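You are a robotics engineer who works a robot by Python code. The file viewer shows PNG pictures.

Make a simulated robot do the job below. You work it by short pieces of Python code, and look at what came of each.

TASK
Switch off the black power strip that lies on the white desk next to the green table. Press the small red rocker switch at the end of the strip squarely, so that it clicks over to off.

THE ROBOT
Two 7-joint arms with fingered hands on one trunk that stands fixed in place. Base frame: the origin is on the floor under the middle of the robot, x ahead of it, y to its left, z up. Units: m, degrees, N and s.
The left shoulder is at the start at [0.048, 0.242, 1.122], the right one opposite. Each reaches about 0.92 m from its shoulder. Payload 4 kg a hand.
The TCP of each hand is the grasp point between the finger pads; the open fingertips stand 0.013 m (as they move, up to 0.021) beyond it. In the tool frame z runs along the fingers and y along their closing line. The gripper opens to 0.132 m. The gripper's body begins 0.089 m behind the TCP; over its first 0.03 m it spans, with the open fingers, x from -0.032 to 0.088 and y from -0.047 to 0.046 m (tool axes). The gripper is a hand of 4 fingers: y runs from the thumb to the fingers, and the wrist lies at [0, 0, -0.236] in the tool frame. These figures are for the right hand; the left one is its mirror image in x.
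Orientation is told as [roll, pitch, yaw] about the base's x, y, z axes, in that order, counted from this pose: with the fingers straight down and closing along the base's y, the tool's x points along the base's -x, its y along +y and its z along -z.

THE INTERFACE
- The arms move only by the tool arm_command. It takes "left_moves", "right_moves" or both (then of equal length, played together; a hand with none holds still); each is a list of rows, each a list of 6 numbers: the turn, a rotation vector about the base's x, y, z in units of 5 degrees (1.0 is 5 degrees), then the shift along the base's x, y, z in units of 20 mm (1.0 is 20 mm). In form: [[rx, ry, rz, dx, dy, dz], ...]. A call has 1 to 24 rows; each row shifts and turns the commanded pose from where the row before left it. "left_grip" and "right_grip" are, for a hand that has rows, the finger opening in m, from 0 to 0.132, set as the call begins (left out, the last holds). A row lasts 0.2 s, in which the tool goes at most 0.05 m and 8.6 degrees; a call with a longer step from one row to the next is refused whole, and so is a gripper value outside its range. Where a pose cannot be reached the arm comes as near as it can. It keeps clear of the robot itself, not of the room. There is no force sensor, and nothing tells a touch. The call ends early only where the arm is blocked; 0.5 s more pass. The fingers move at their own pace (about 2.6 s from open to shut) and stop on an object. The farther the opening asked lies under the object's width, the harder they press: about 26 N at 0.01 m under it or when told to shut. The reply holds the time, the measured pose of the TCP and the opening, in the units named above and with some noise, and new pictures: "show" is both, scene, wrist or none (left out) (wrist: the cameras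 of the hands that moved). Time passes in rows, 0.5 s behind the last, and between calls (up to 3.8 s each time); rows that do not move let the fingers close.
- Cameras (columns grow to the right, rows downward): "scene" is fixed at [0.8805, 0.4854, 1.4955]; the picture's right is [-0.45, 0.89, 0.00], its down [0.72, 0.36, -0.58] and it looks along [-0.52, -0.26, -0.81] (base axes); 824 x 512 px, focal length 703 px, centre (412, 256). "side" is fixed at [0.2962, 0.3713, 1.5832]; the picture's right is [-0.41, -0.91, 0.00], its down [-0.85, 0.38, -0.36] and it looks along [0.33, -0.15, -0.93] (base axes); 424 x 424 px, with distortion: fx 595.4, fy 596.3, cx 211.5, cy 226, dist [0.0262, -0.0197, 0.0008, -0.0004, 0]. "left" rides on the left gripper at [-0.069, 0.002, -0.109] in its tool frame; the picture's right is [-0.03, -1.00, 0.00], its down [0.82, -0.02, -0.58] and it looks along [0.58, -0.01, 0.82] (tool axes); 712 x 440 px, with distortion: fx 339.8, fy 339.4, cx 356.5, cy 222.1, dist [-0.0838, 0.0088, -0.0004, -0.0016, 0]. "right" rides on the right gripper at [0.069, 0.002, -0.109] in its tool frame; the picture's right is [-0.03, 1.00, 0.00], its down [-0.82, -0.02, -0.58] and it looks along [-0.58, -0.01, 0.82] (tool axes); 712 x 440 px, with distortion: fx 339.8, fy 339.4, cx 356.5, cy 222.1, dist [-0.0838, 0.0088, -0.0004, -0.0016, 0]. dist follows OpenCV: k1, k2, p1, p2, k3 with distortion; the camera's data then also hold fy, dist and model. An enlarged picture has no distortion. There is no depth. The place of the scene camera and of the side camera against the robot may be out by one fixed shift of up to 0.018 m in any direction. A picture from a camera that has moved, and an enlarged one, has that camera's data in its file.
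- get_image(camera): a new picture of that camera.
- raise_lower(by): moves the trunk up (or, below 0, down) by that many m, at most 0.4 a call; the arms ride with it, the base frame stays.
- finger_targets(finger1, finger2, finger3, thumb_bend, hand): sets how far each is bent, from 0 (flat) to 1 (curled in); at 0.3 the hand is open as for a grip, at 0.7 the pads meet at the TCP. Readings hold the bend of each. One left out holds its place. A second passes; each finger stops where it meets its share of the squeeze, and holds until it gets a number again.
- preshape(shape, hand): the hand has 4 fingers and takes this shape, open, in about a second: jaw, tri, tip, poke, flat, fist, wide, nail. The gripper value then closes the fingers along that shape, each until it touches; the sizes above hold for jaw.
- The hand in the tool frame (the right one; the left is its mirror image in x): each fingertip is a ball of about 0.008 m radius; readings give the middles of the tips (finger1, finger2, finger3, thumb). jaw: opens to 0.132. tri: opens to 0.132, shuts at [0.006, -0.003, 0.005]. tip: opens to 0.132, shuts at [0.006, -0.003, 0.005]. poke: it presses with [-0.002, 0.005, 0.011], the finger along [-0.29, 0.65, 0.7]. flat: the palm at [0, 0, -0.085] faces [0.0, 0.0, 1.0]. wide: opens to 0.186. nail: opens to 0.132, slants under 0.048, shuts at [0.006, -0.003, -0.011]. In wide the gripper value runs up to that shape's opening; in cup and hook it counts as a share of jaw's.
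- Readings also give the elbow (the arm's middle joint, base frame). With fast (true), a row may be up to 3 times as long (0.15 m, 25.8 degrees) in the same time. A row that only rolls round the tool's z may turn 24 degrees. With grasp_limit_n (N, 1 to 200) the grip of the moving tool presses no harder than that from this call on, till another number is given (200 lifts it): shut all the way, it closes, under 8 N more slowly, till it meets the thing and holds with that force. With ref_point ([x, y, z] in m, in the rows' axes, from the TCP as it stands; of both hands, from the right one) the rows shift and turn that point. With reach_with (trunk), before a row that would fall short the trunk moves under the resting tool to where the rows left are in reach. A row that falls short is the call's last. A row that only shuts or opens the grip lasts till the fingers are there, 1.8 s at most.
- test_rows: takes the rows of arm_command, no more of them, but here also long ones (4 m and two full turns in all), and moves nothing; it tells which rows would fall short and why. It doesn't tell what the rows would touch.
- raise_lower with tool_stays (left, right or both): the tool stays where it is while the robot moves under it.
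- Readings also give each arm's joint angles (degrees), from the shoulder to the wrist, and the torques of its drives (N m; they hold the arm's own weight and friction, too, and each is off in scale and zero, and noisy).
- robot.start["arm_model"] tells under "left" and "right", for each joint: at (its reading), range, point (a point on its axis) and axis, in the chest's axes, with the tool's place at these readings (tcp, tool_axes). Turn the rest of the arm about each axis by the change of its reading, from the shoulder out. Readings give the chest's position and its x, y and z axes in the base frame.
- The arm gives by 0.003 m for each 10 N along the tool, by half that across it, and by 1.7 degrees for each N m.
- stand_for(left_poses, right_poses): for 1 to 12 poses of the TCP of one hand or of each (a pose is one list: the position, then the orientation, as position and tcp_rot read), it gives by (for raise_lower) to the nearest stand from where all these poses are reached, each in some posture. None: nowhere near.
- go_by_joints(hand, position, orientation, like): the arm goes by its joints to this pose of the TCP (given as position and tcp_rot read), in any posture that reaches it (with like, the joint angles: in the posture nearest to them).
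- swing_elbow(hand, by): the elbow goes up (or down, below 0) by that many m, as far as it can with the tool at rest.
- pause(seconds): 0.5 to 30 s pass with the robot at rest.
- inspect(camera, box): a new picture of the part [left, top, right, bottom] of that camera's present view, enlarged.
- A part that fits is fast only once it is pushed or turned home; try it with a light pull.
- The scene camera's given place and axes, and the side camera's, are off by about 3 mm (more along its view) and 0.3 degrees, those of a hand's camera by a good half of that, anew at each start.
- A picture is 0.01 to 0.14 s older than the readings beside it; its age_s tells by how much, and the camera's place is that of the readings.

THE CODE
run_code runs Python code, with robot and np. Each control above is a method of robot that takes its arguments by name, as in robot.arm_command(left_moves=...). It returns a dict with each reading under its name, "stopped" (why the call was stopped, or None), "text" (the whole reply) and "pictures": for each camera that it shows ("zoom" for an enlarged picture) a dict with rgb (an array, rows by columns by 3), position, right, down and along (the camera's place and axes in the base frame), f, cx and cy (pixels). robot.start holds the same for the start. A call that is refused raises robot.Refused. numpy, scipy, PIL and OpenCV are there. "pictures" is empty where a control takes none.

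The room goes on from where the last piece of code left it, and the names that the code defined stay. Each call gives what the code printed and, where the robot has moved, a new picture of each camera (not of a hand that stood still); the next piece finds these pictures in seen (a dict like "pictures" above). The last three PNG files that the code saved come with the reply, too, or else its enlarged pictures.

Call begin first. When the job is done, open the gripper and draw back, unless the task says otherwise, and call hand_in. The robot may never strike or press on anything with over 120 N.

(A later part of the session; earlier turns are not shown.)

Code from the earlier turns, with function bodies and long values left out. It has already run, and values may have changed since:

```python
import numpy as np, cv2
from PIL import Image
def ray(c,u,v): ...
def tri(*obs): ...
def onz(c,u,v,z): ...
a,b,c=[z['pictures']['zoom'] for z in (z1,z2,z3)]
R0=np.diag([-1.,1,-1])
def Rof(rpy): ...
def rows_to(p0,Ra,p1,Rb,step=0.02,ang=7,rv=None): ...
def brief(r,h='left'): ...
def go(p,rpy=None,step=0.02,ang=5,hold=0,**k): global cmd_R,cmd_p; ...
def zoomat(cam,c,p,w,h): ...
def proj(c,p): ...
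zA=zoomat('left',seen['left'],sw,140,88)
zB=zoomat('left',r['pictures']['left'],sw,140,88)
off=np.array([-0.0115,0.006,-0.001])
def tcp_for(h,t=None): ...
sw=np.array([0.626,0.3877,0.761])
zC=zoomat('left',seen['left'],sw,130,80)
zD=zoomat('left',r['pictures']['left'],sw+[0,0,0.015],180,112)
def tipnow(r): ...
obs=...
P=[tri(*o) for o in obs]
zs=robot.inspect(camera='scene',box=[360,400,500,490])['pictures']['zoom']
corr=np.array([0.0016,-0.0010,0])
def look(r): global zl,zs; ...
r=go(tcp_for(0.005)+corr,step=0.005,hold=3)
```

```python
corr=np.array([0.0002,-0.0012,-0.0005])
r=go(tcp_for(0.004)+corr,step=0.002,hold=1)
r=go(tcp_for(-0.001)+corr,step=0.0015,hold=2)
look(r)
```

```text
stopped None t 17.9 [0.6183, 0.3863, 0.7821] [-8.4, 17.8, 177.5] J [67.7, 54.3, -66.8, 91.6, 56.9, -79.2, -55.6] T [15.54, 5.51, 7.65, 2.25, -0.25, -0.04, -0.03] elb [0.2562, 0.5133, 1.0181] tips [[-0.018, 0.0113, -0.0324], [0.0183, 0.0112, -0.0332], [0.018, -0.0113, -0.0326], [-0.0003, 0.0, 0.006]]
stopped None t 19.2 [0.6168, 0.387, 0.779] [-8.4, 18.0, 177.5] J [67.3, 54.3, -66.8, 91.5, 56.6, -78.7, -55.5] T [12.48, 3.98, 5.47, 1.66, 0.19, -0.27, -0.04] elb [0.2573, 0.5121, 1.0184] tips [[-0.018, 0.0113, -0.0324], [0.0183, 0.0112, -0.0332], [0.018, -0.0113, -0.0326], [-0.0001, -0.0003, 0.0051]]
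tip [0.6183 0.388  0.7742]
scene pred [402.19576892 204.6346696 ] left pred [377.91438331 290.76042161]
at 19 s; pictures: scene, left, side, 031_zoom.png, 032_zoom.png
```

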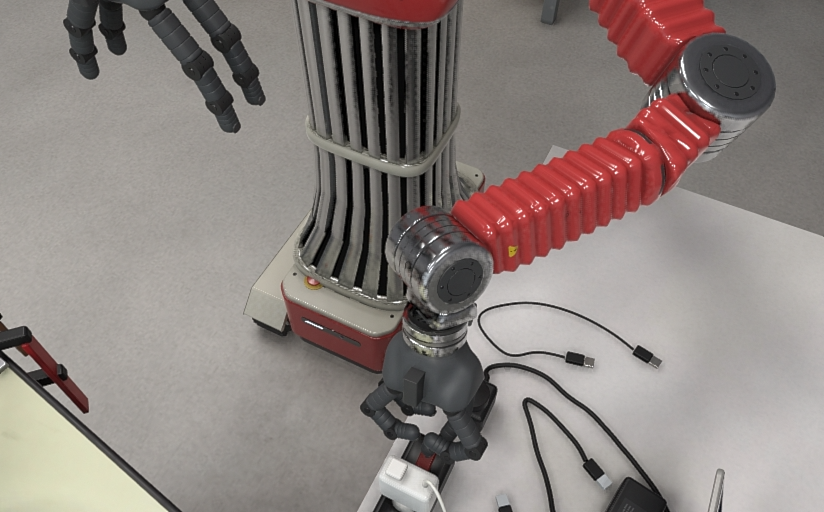

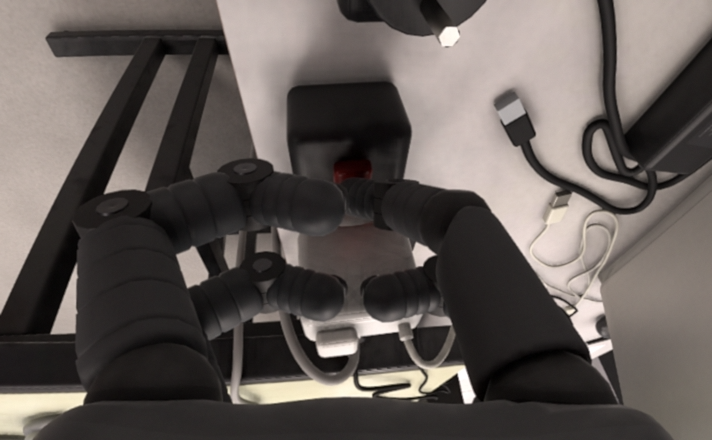

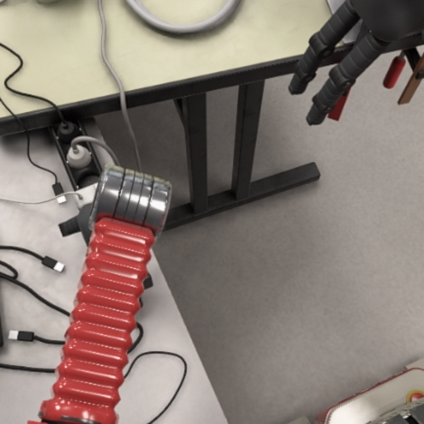

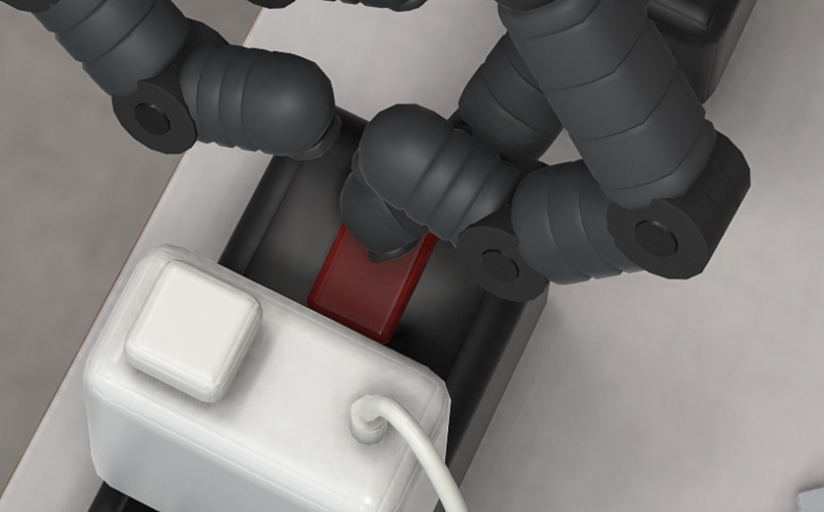

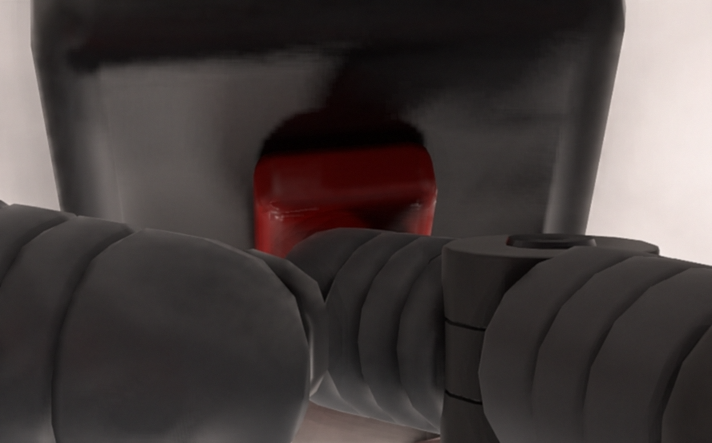

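```python
for h in (-0.002,-0.003):
    r=go(tcp_for(h)+corr,step=0.001,hold=1);print(tipnow(r).round(4))
look(r)
```

```text
stopped None t 20.0 [0.6169, 0.3872, 0.7789] [-8.4, 18.0, 177.5] J [67.3, 54.3, -66.8, 91.4, 56.5, -78.6, -55.5] T [12.13, 4.68, 5.06, 1.89, 0.24, -0.24, 0.01] elb [0.2573, 0.5121, 1.0184] tips [[-0.018, 0.0113, -0.0324], [0.0183, 0.0112, -0.0332], [0.018, -0.0113, -0.0326], [0.0001, 0.001, 0.0046]]
[0.6184 0.3868 0.7745]
stopped None t 20.9 [0.6171, 0.3865, 0.7795] [-8.5, 18.0, 177.4] J [67.3, 54.2, -66.8, 91.4, 56.5, -78.6, -55.4] T [11.25, 3.91, 4.35, 1.65, 0.37, -0.31, 0.01] elb [0.2573, 0.5121, 1.0184] tips [[-0.018, 0.0113, -0.0324], [0.0183, 0.0112, -0.0332], [0.018, -0.0113, -0.0326], [-0.0006, 0.0001, 0.005]]
[0.6181 0.3871 0.7746]
tip [0.6181 0.3871 0.7746]
scene pred [398.18904489 200.60311899] left pred [354.26346312 293.46065273]
at 21 s; pictures: scene, side, 036_zoom.png, 037_zoom.png
```

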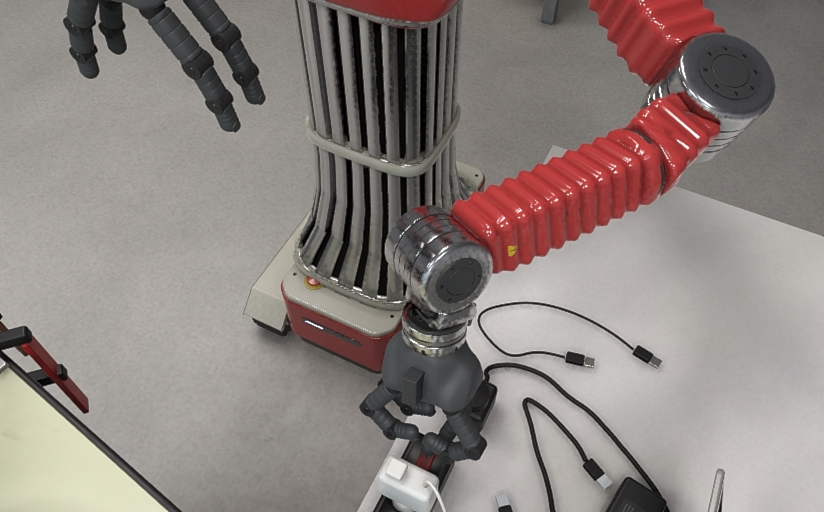

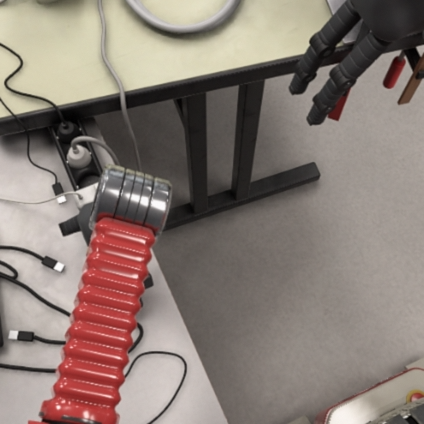

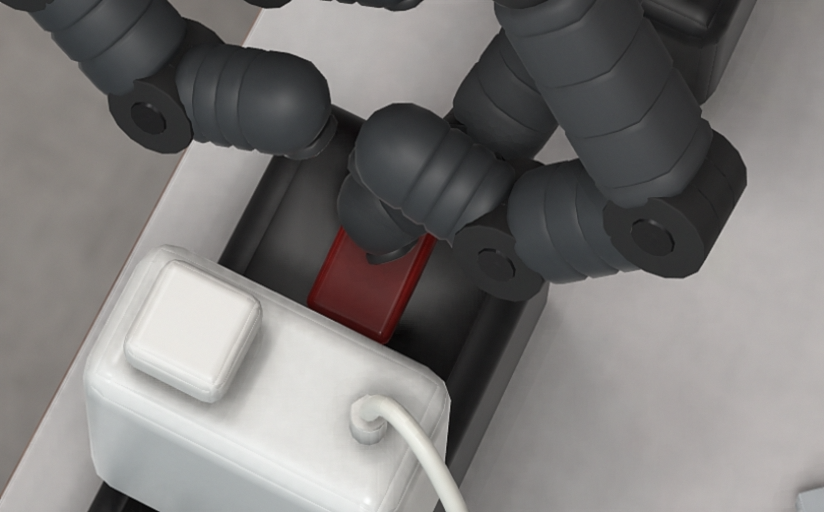

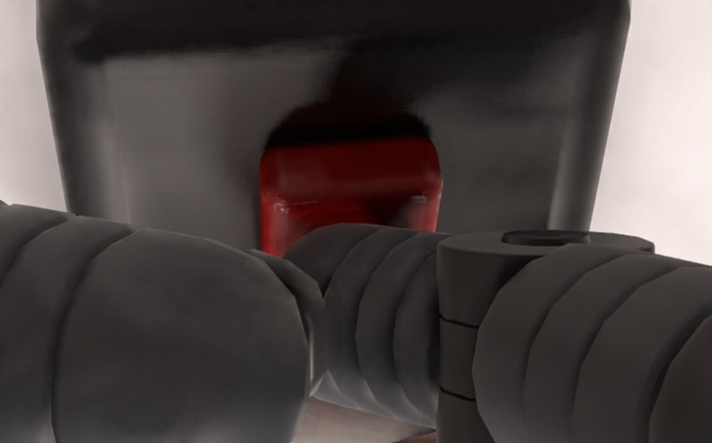

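```python
r=go(tcp_for(0.006)+corr,step=0.003,hold=1)
corr=np.array([-0.0030,-0.0008,-0.0005])
r=go(tcp_for(0.006)+corr,step=0.002,hold=2);print(tipnow(r).round(4))
r=go(tcp_for(0.0)+corr,step=0.0015,hold=1);print(tipnow(r).round(4))
r=go(tcp_for(-0.002)+corr,step=0.001,hold=1)
look(r)
```

```text
stopped None t 22.2 [0.6156, 0.3889, 0.7851] [-8.4, 17.7, 177.5] J [67.7, 54.5, -66.5, 91.9, 57.0, -79.5, -55.7] T [16.0, 4.78, 7.57, 2.04, -0.28, -0.08, -0.02] elb [0.2559, 0.5155, 1.0201] tips [[-0.018, 0.0113, -0.0324], [0.0183, 0.0112, -0.0332], [0.018, -0.0113, -0.0326], [-0.0015, -0.0015, 0.006]]
stopped None t 23.1 [0.6136, 0.3873, 0.7857] [-8.4, 17.7, 177.5] J [67.5, 54.9, -66.5, 92.6, 57.0, -79.5, -55.3] T [15.25, 4.77, 7.66, 2.12, -0.24, -0.06, -0.04] elb [0.2515, 0.5148, 1.0181] tips [[-0.018, 0.0113, -0.0324], [0.0183, 0.0112, -0.0332], [0.018, -0.0113, -0.0326], [-0.0008, 0.0001, 0.0056]]
[0.6146 0.388  0.7802]
stopped None t 24.4 [0.6132, 0.3868, 0.7809] [-8.3, 17.9, 177.4] J [67.1, 54.7, -66.6, 92.3, 56.6, -79.0, -55.2] T [12.94, 4.03, 5.92, 1.54, -0.01, 0.04, -0.05] elb [0.2497, 0.5133, 1.017] tips [[-0.018, 0.0113, -0.0324], [0.0183, 0.0112, -0.0332], [0.018, -0.0113, -0.0326], [-0.0002, 0.0011, 0.0053]]
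[0.6147 0.3864 0.7757]
stopped None t 25.4 [0.6127, 0.3863, 0.7785] [-8.3, 17.8, 177.4] J [66.9, 54.7, -66.6, 92.2, 56.6, -78.8, -55.2] T [13.73, 5.04, 6.5, 1.92, -0.23, 0.08, 0.02] elb [0.2546, 0.5162, 1.0177] tips [[-0.018, 0.0113, -0.0324], [0.0183, 0.0112, -0.0332], [0.018, -0.0113, -0.0326], [0.0006, -0.0001, 0.0045]]
tip [0.6147 0.387  0.7745]
scene pred [406.028439   183.49307689] left pred [353.02672231 335.29390053]
at 25 s; pictures: scene, left, side, 043_zoom.png, 044_zoom.png
```

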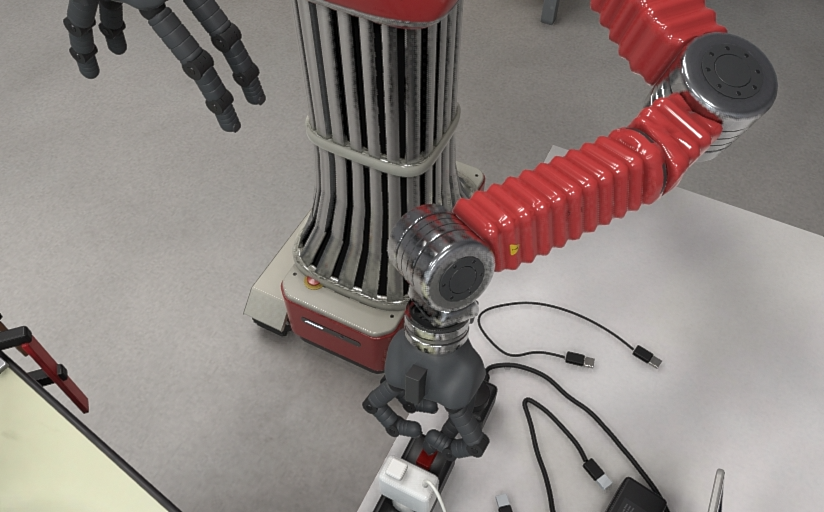

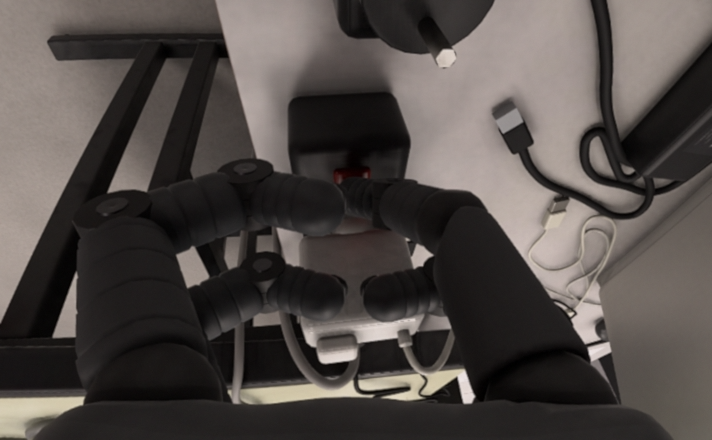

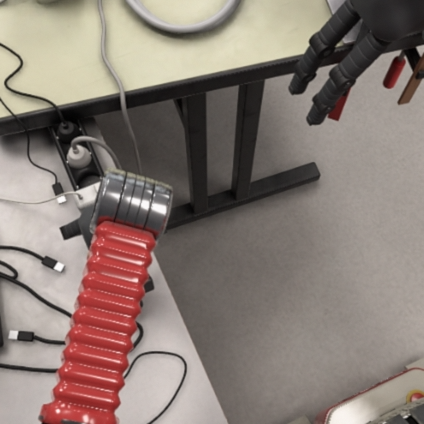

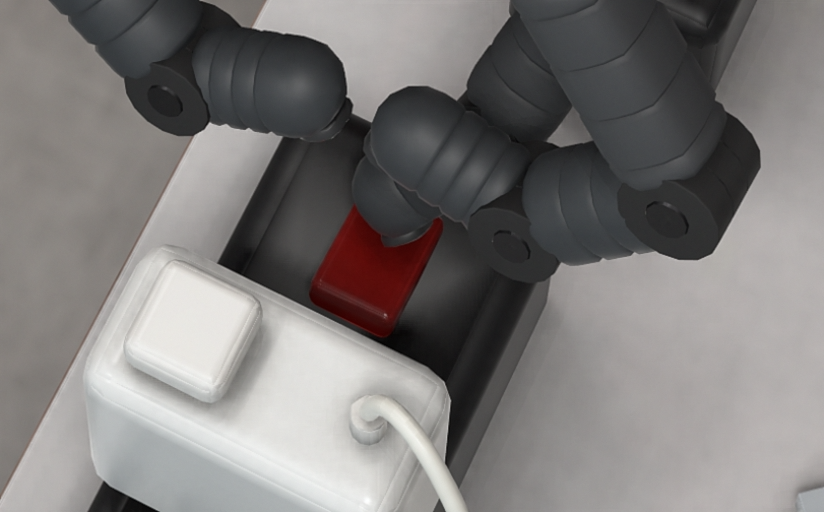

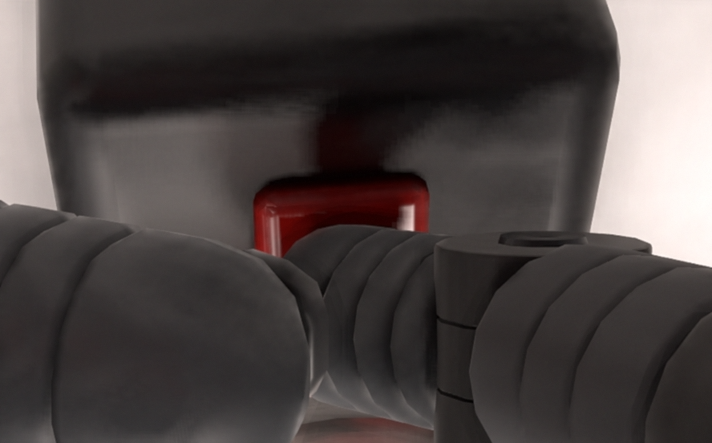

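```python
r=go(tcp_for(0.015)+corr,step=0.004)
r=go(tcp_for(0.093)+corr,step=0.015,hold=3,show='wrist')
zE=zoomat('left',r['pictures']['left'],sw,130,80)
zF=robot.inspect(camera='scene',box=[360,410,500,512])['pictures']['zoom']
```

```text
stopped None t 26.7 [0.6148, 0.3877, 0.7932] [-8.4, 17.7, 177.4] J [68.1, 55.0, -65.9, 92.8, 57.5, -80.5, -55.7] T [15.74, 4.58, 7.65, 1.93, -0.19, -0.13, -0.04] elb [0.2538, 0.5108, 1.0187] tips [[-0.018, 0.0113, -0.0324], [0.0183, 0.0112, -0.0332], [0.018, -0.0113, -0.0326], [-0.001, 0.0006, 0.0055]]
stopped None t 28.6 [0.6144, 0.3871, 0.8722] [-8.4, 17.7, 177.4] J [75.9, 56.2, -64.6, 95.5, 62.6, -88.7, -56.4] T [15.24, 3.42, 7.73, 1.55, -0.3, -0.03, 0.0] elb [0.26, 0.5202, 1.0545] tips [[-0.018, 0.0113, -0.0324], [0.0183, 0.0112, -0.0332], [0.018, -0.0113, -0.0326], [-0.001, 0.0006, 0.0055]]
at 29 s; pictures: scene, left, side, 048_zoom.png, 049_zoom.png
```

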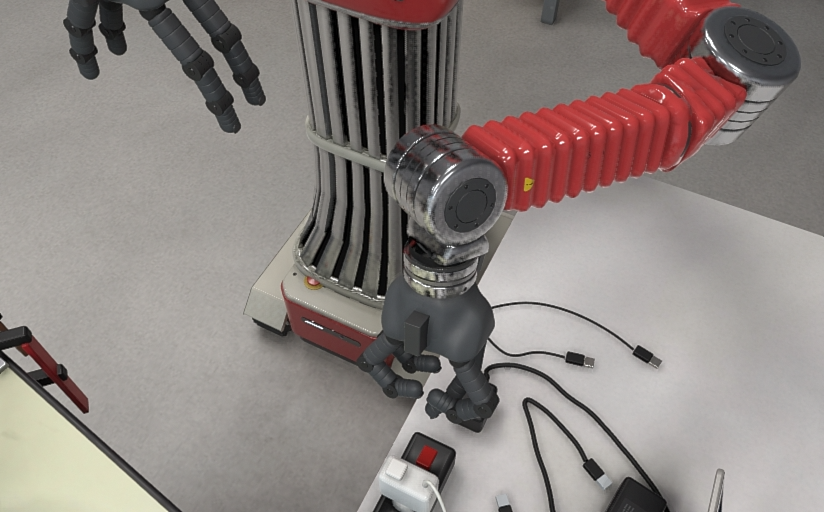

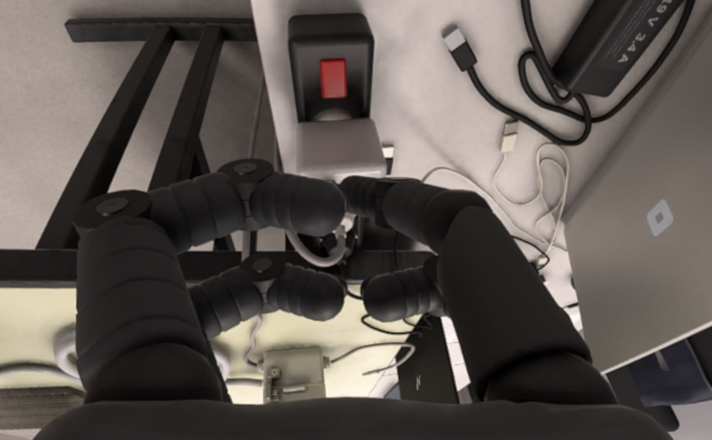

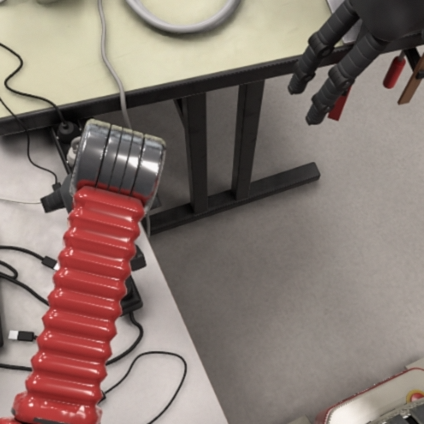

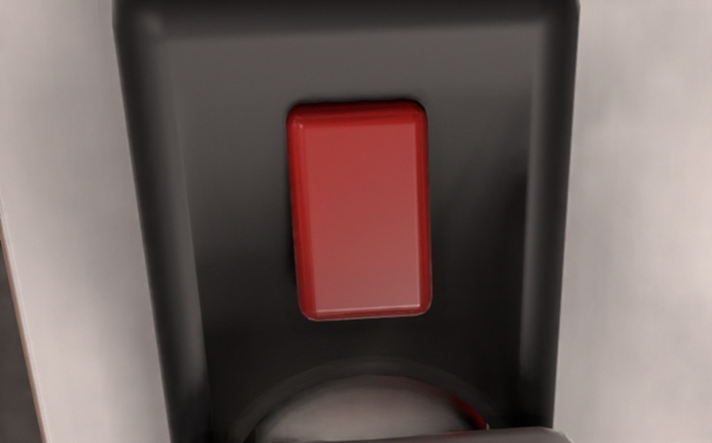

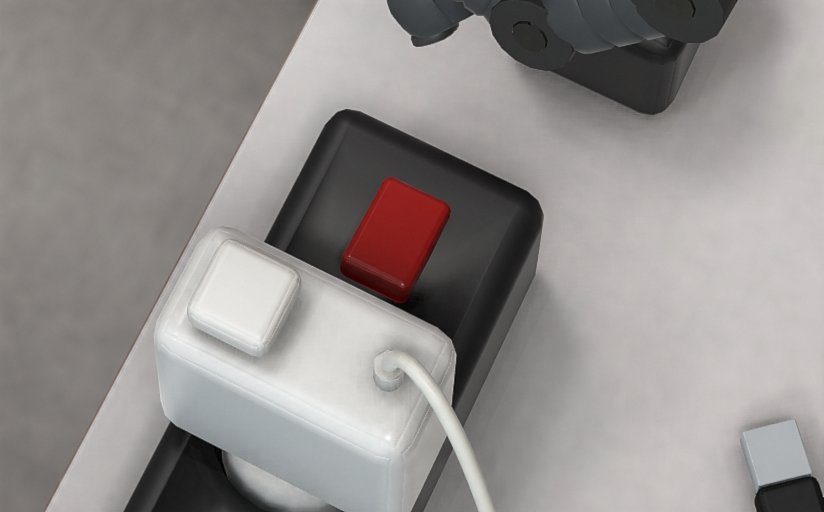

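```python
r=go([0.58,0.40,0.95],step=0.02)
r=go([0.42,0.47,0.99],[0,0,180],step=0.02,ang=3,hold=1)
r=robot.preshape(shape='jaw',hand='left');brief(r);print(r['left_grip_width'])
robot.pause(seconds=2)
zG=robot.inspect(camera='scene',box=[360,410,500,512])['pictures']['zoom']
zH=robot.inspect(camera='side',box=[60,170,160,270])['pictures']['zoom']
Image.fromarray(np.hstack([a['rgb'],zG['rgb']]).astype('uint8')).save('cmp_scene.png')
Image.fromarray(np.hstack([b['rgb'],zH['rgb']]).astype('uint8')).save('cmp_side.png')
```

```text
stopped None t 30.2 [0.5795, 0.4005, 0.9518] [-8.4, 17.7, 177.4] J [81.2, 60.9, -60.1, 101.9, 68.5, -97.6, -56.6] T [14.95, 2.48, 7.69, 1.28, -0.23, -0.12, 0.03] elb [0.2432, 0.5372, 1.0794] tips [[-0.018, 0.0113, -0.0324], [0.0183, 0.0112, -0.0332], [0.018, -0.0113, -0.0326], [-0.001, 0.0006, 0.0055]]
stopped None t 32.4 [0.4186, 0.4697, 0.9897] [0.2, -0.1, 179.7] J [79.9, 80.5, -52.7, 108.7, 94.5, -110.6, -62.0] T [10.03, 3.41, 7.07, -0.15, 0.06, -0.29, -0.04] elb [0.1324, 0.5865, 1.1116] tips [[-0.018, 0.0113, -0.0324], [0.0183, 0.0112, -0.0332], [0.018, -0.0113, -0.0326], [-0.001, 0.0006, 0.0055]]
stopped None t 33.3 [0.4176, 0.4695, 0.9907] [0.2, -0.2, 179.7] J [80.0, 80.4, -52.7, 108.6, 94.4, -110.7, -62.0] T [9.85, 3.7, 7.13, 0.09, -0.01, -0.22, 0.01] elb [0.1348, 0.5857, 1.1112] tips [[-0.0183, 0.0715, 0.0046], [0.0179, 0.072, 0.0055], [0.0173, -0.0724, 0.0057], [-0.0188, -0.072, 0.0067]]
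0.1303
at 35 s; pictures: scene, left, side, cmp_scene.png, cmp_side.png
```

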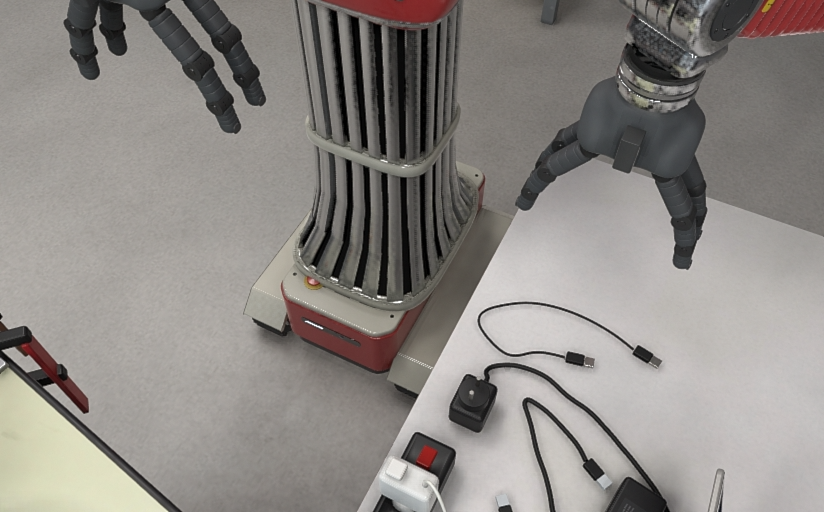

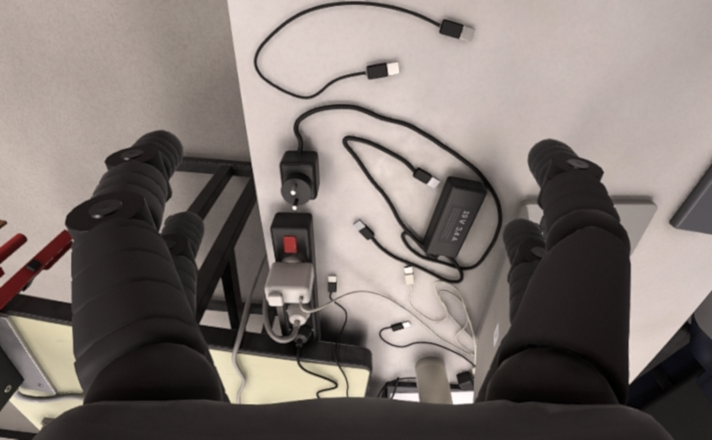

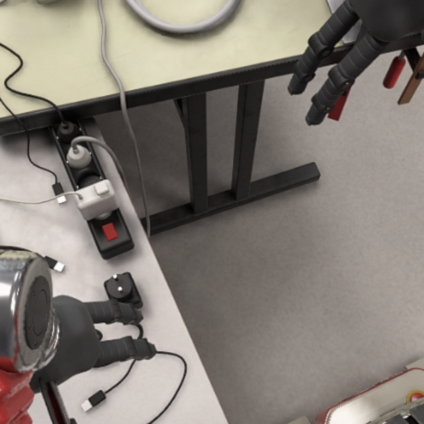

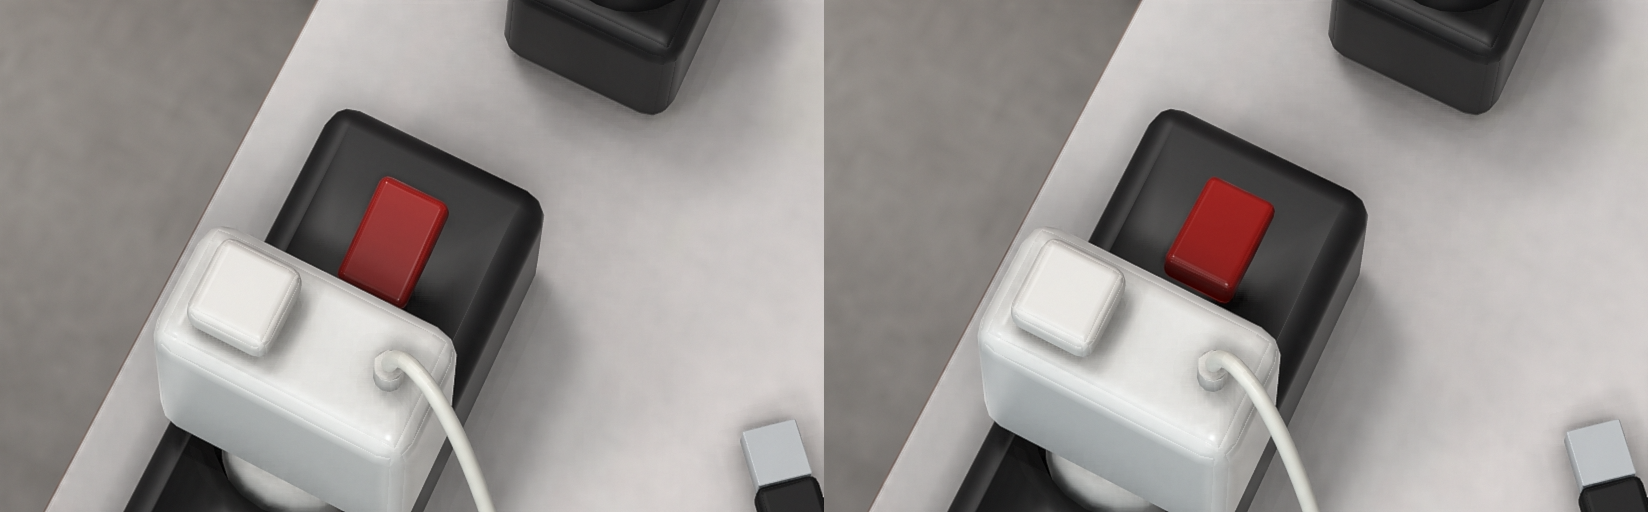

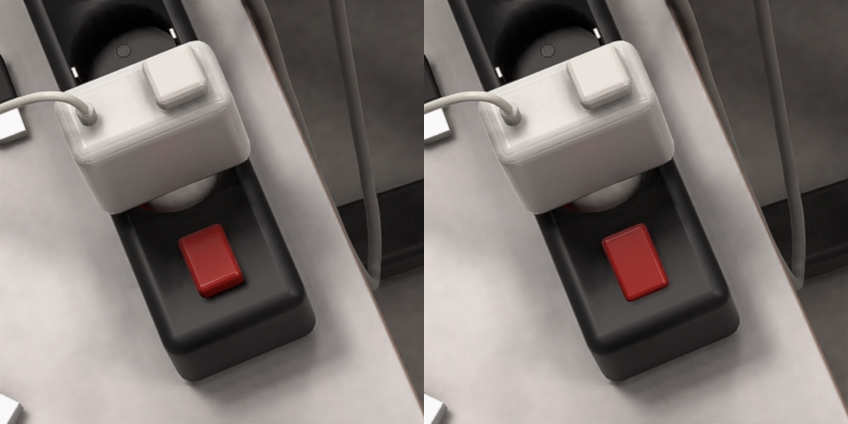

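Request:
hand_in()

```text
Handed in.
```

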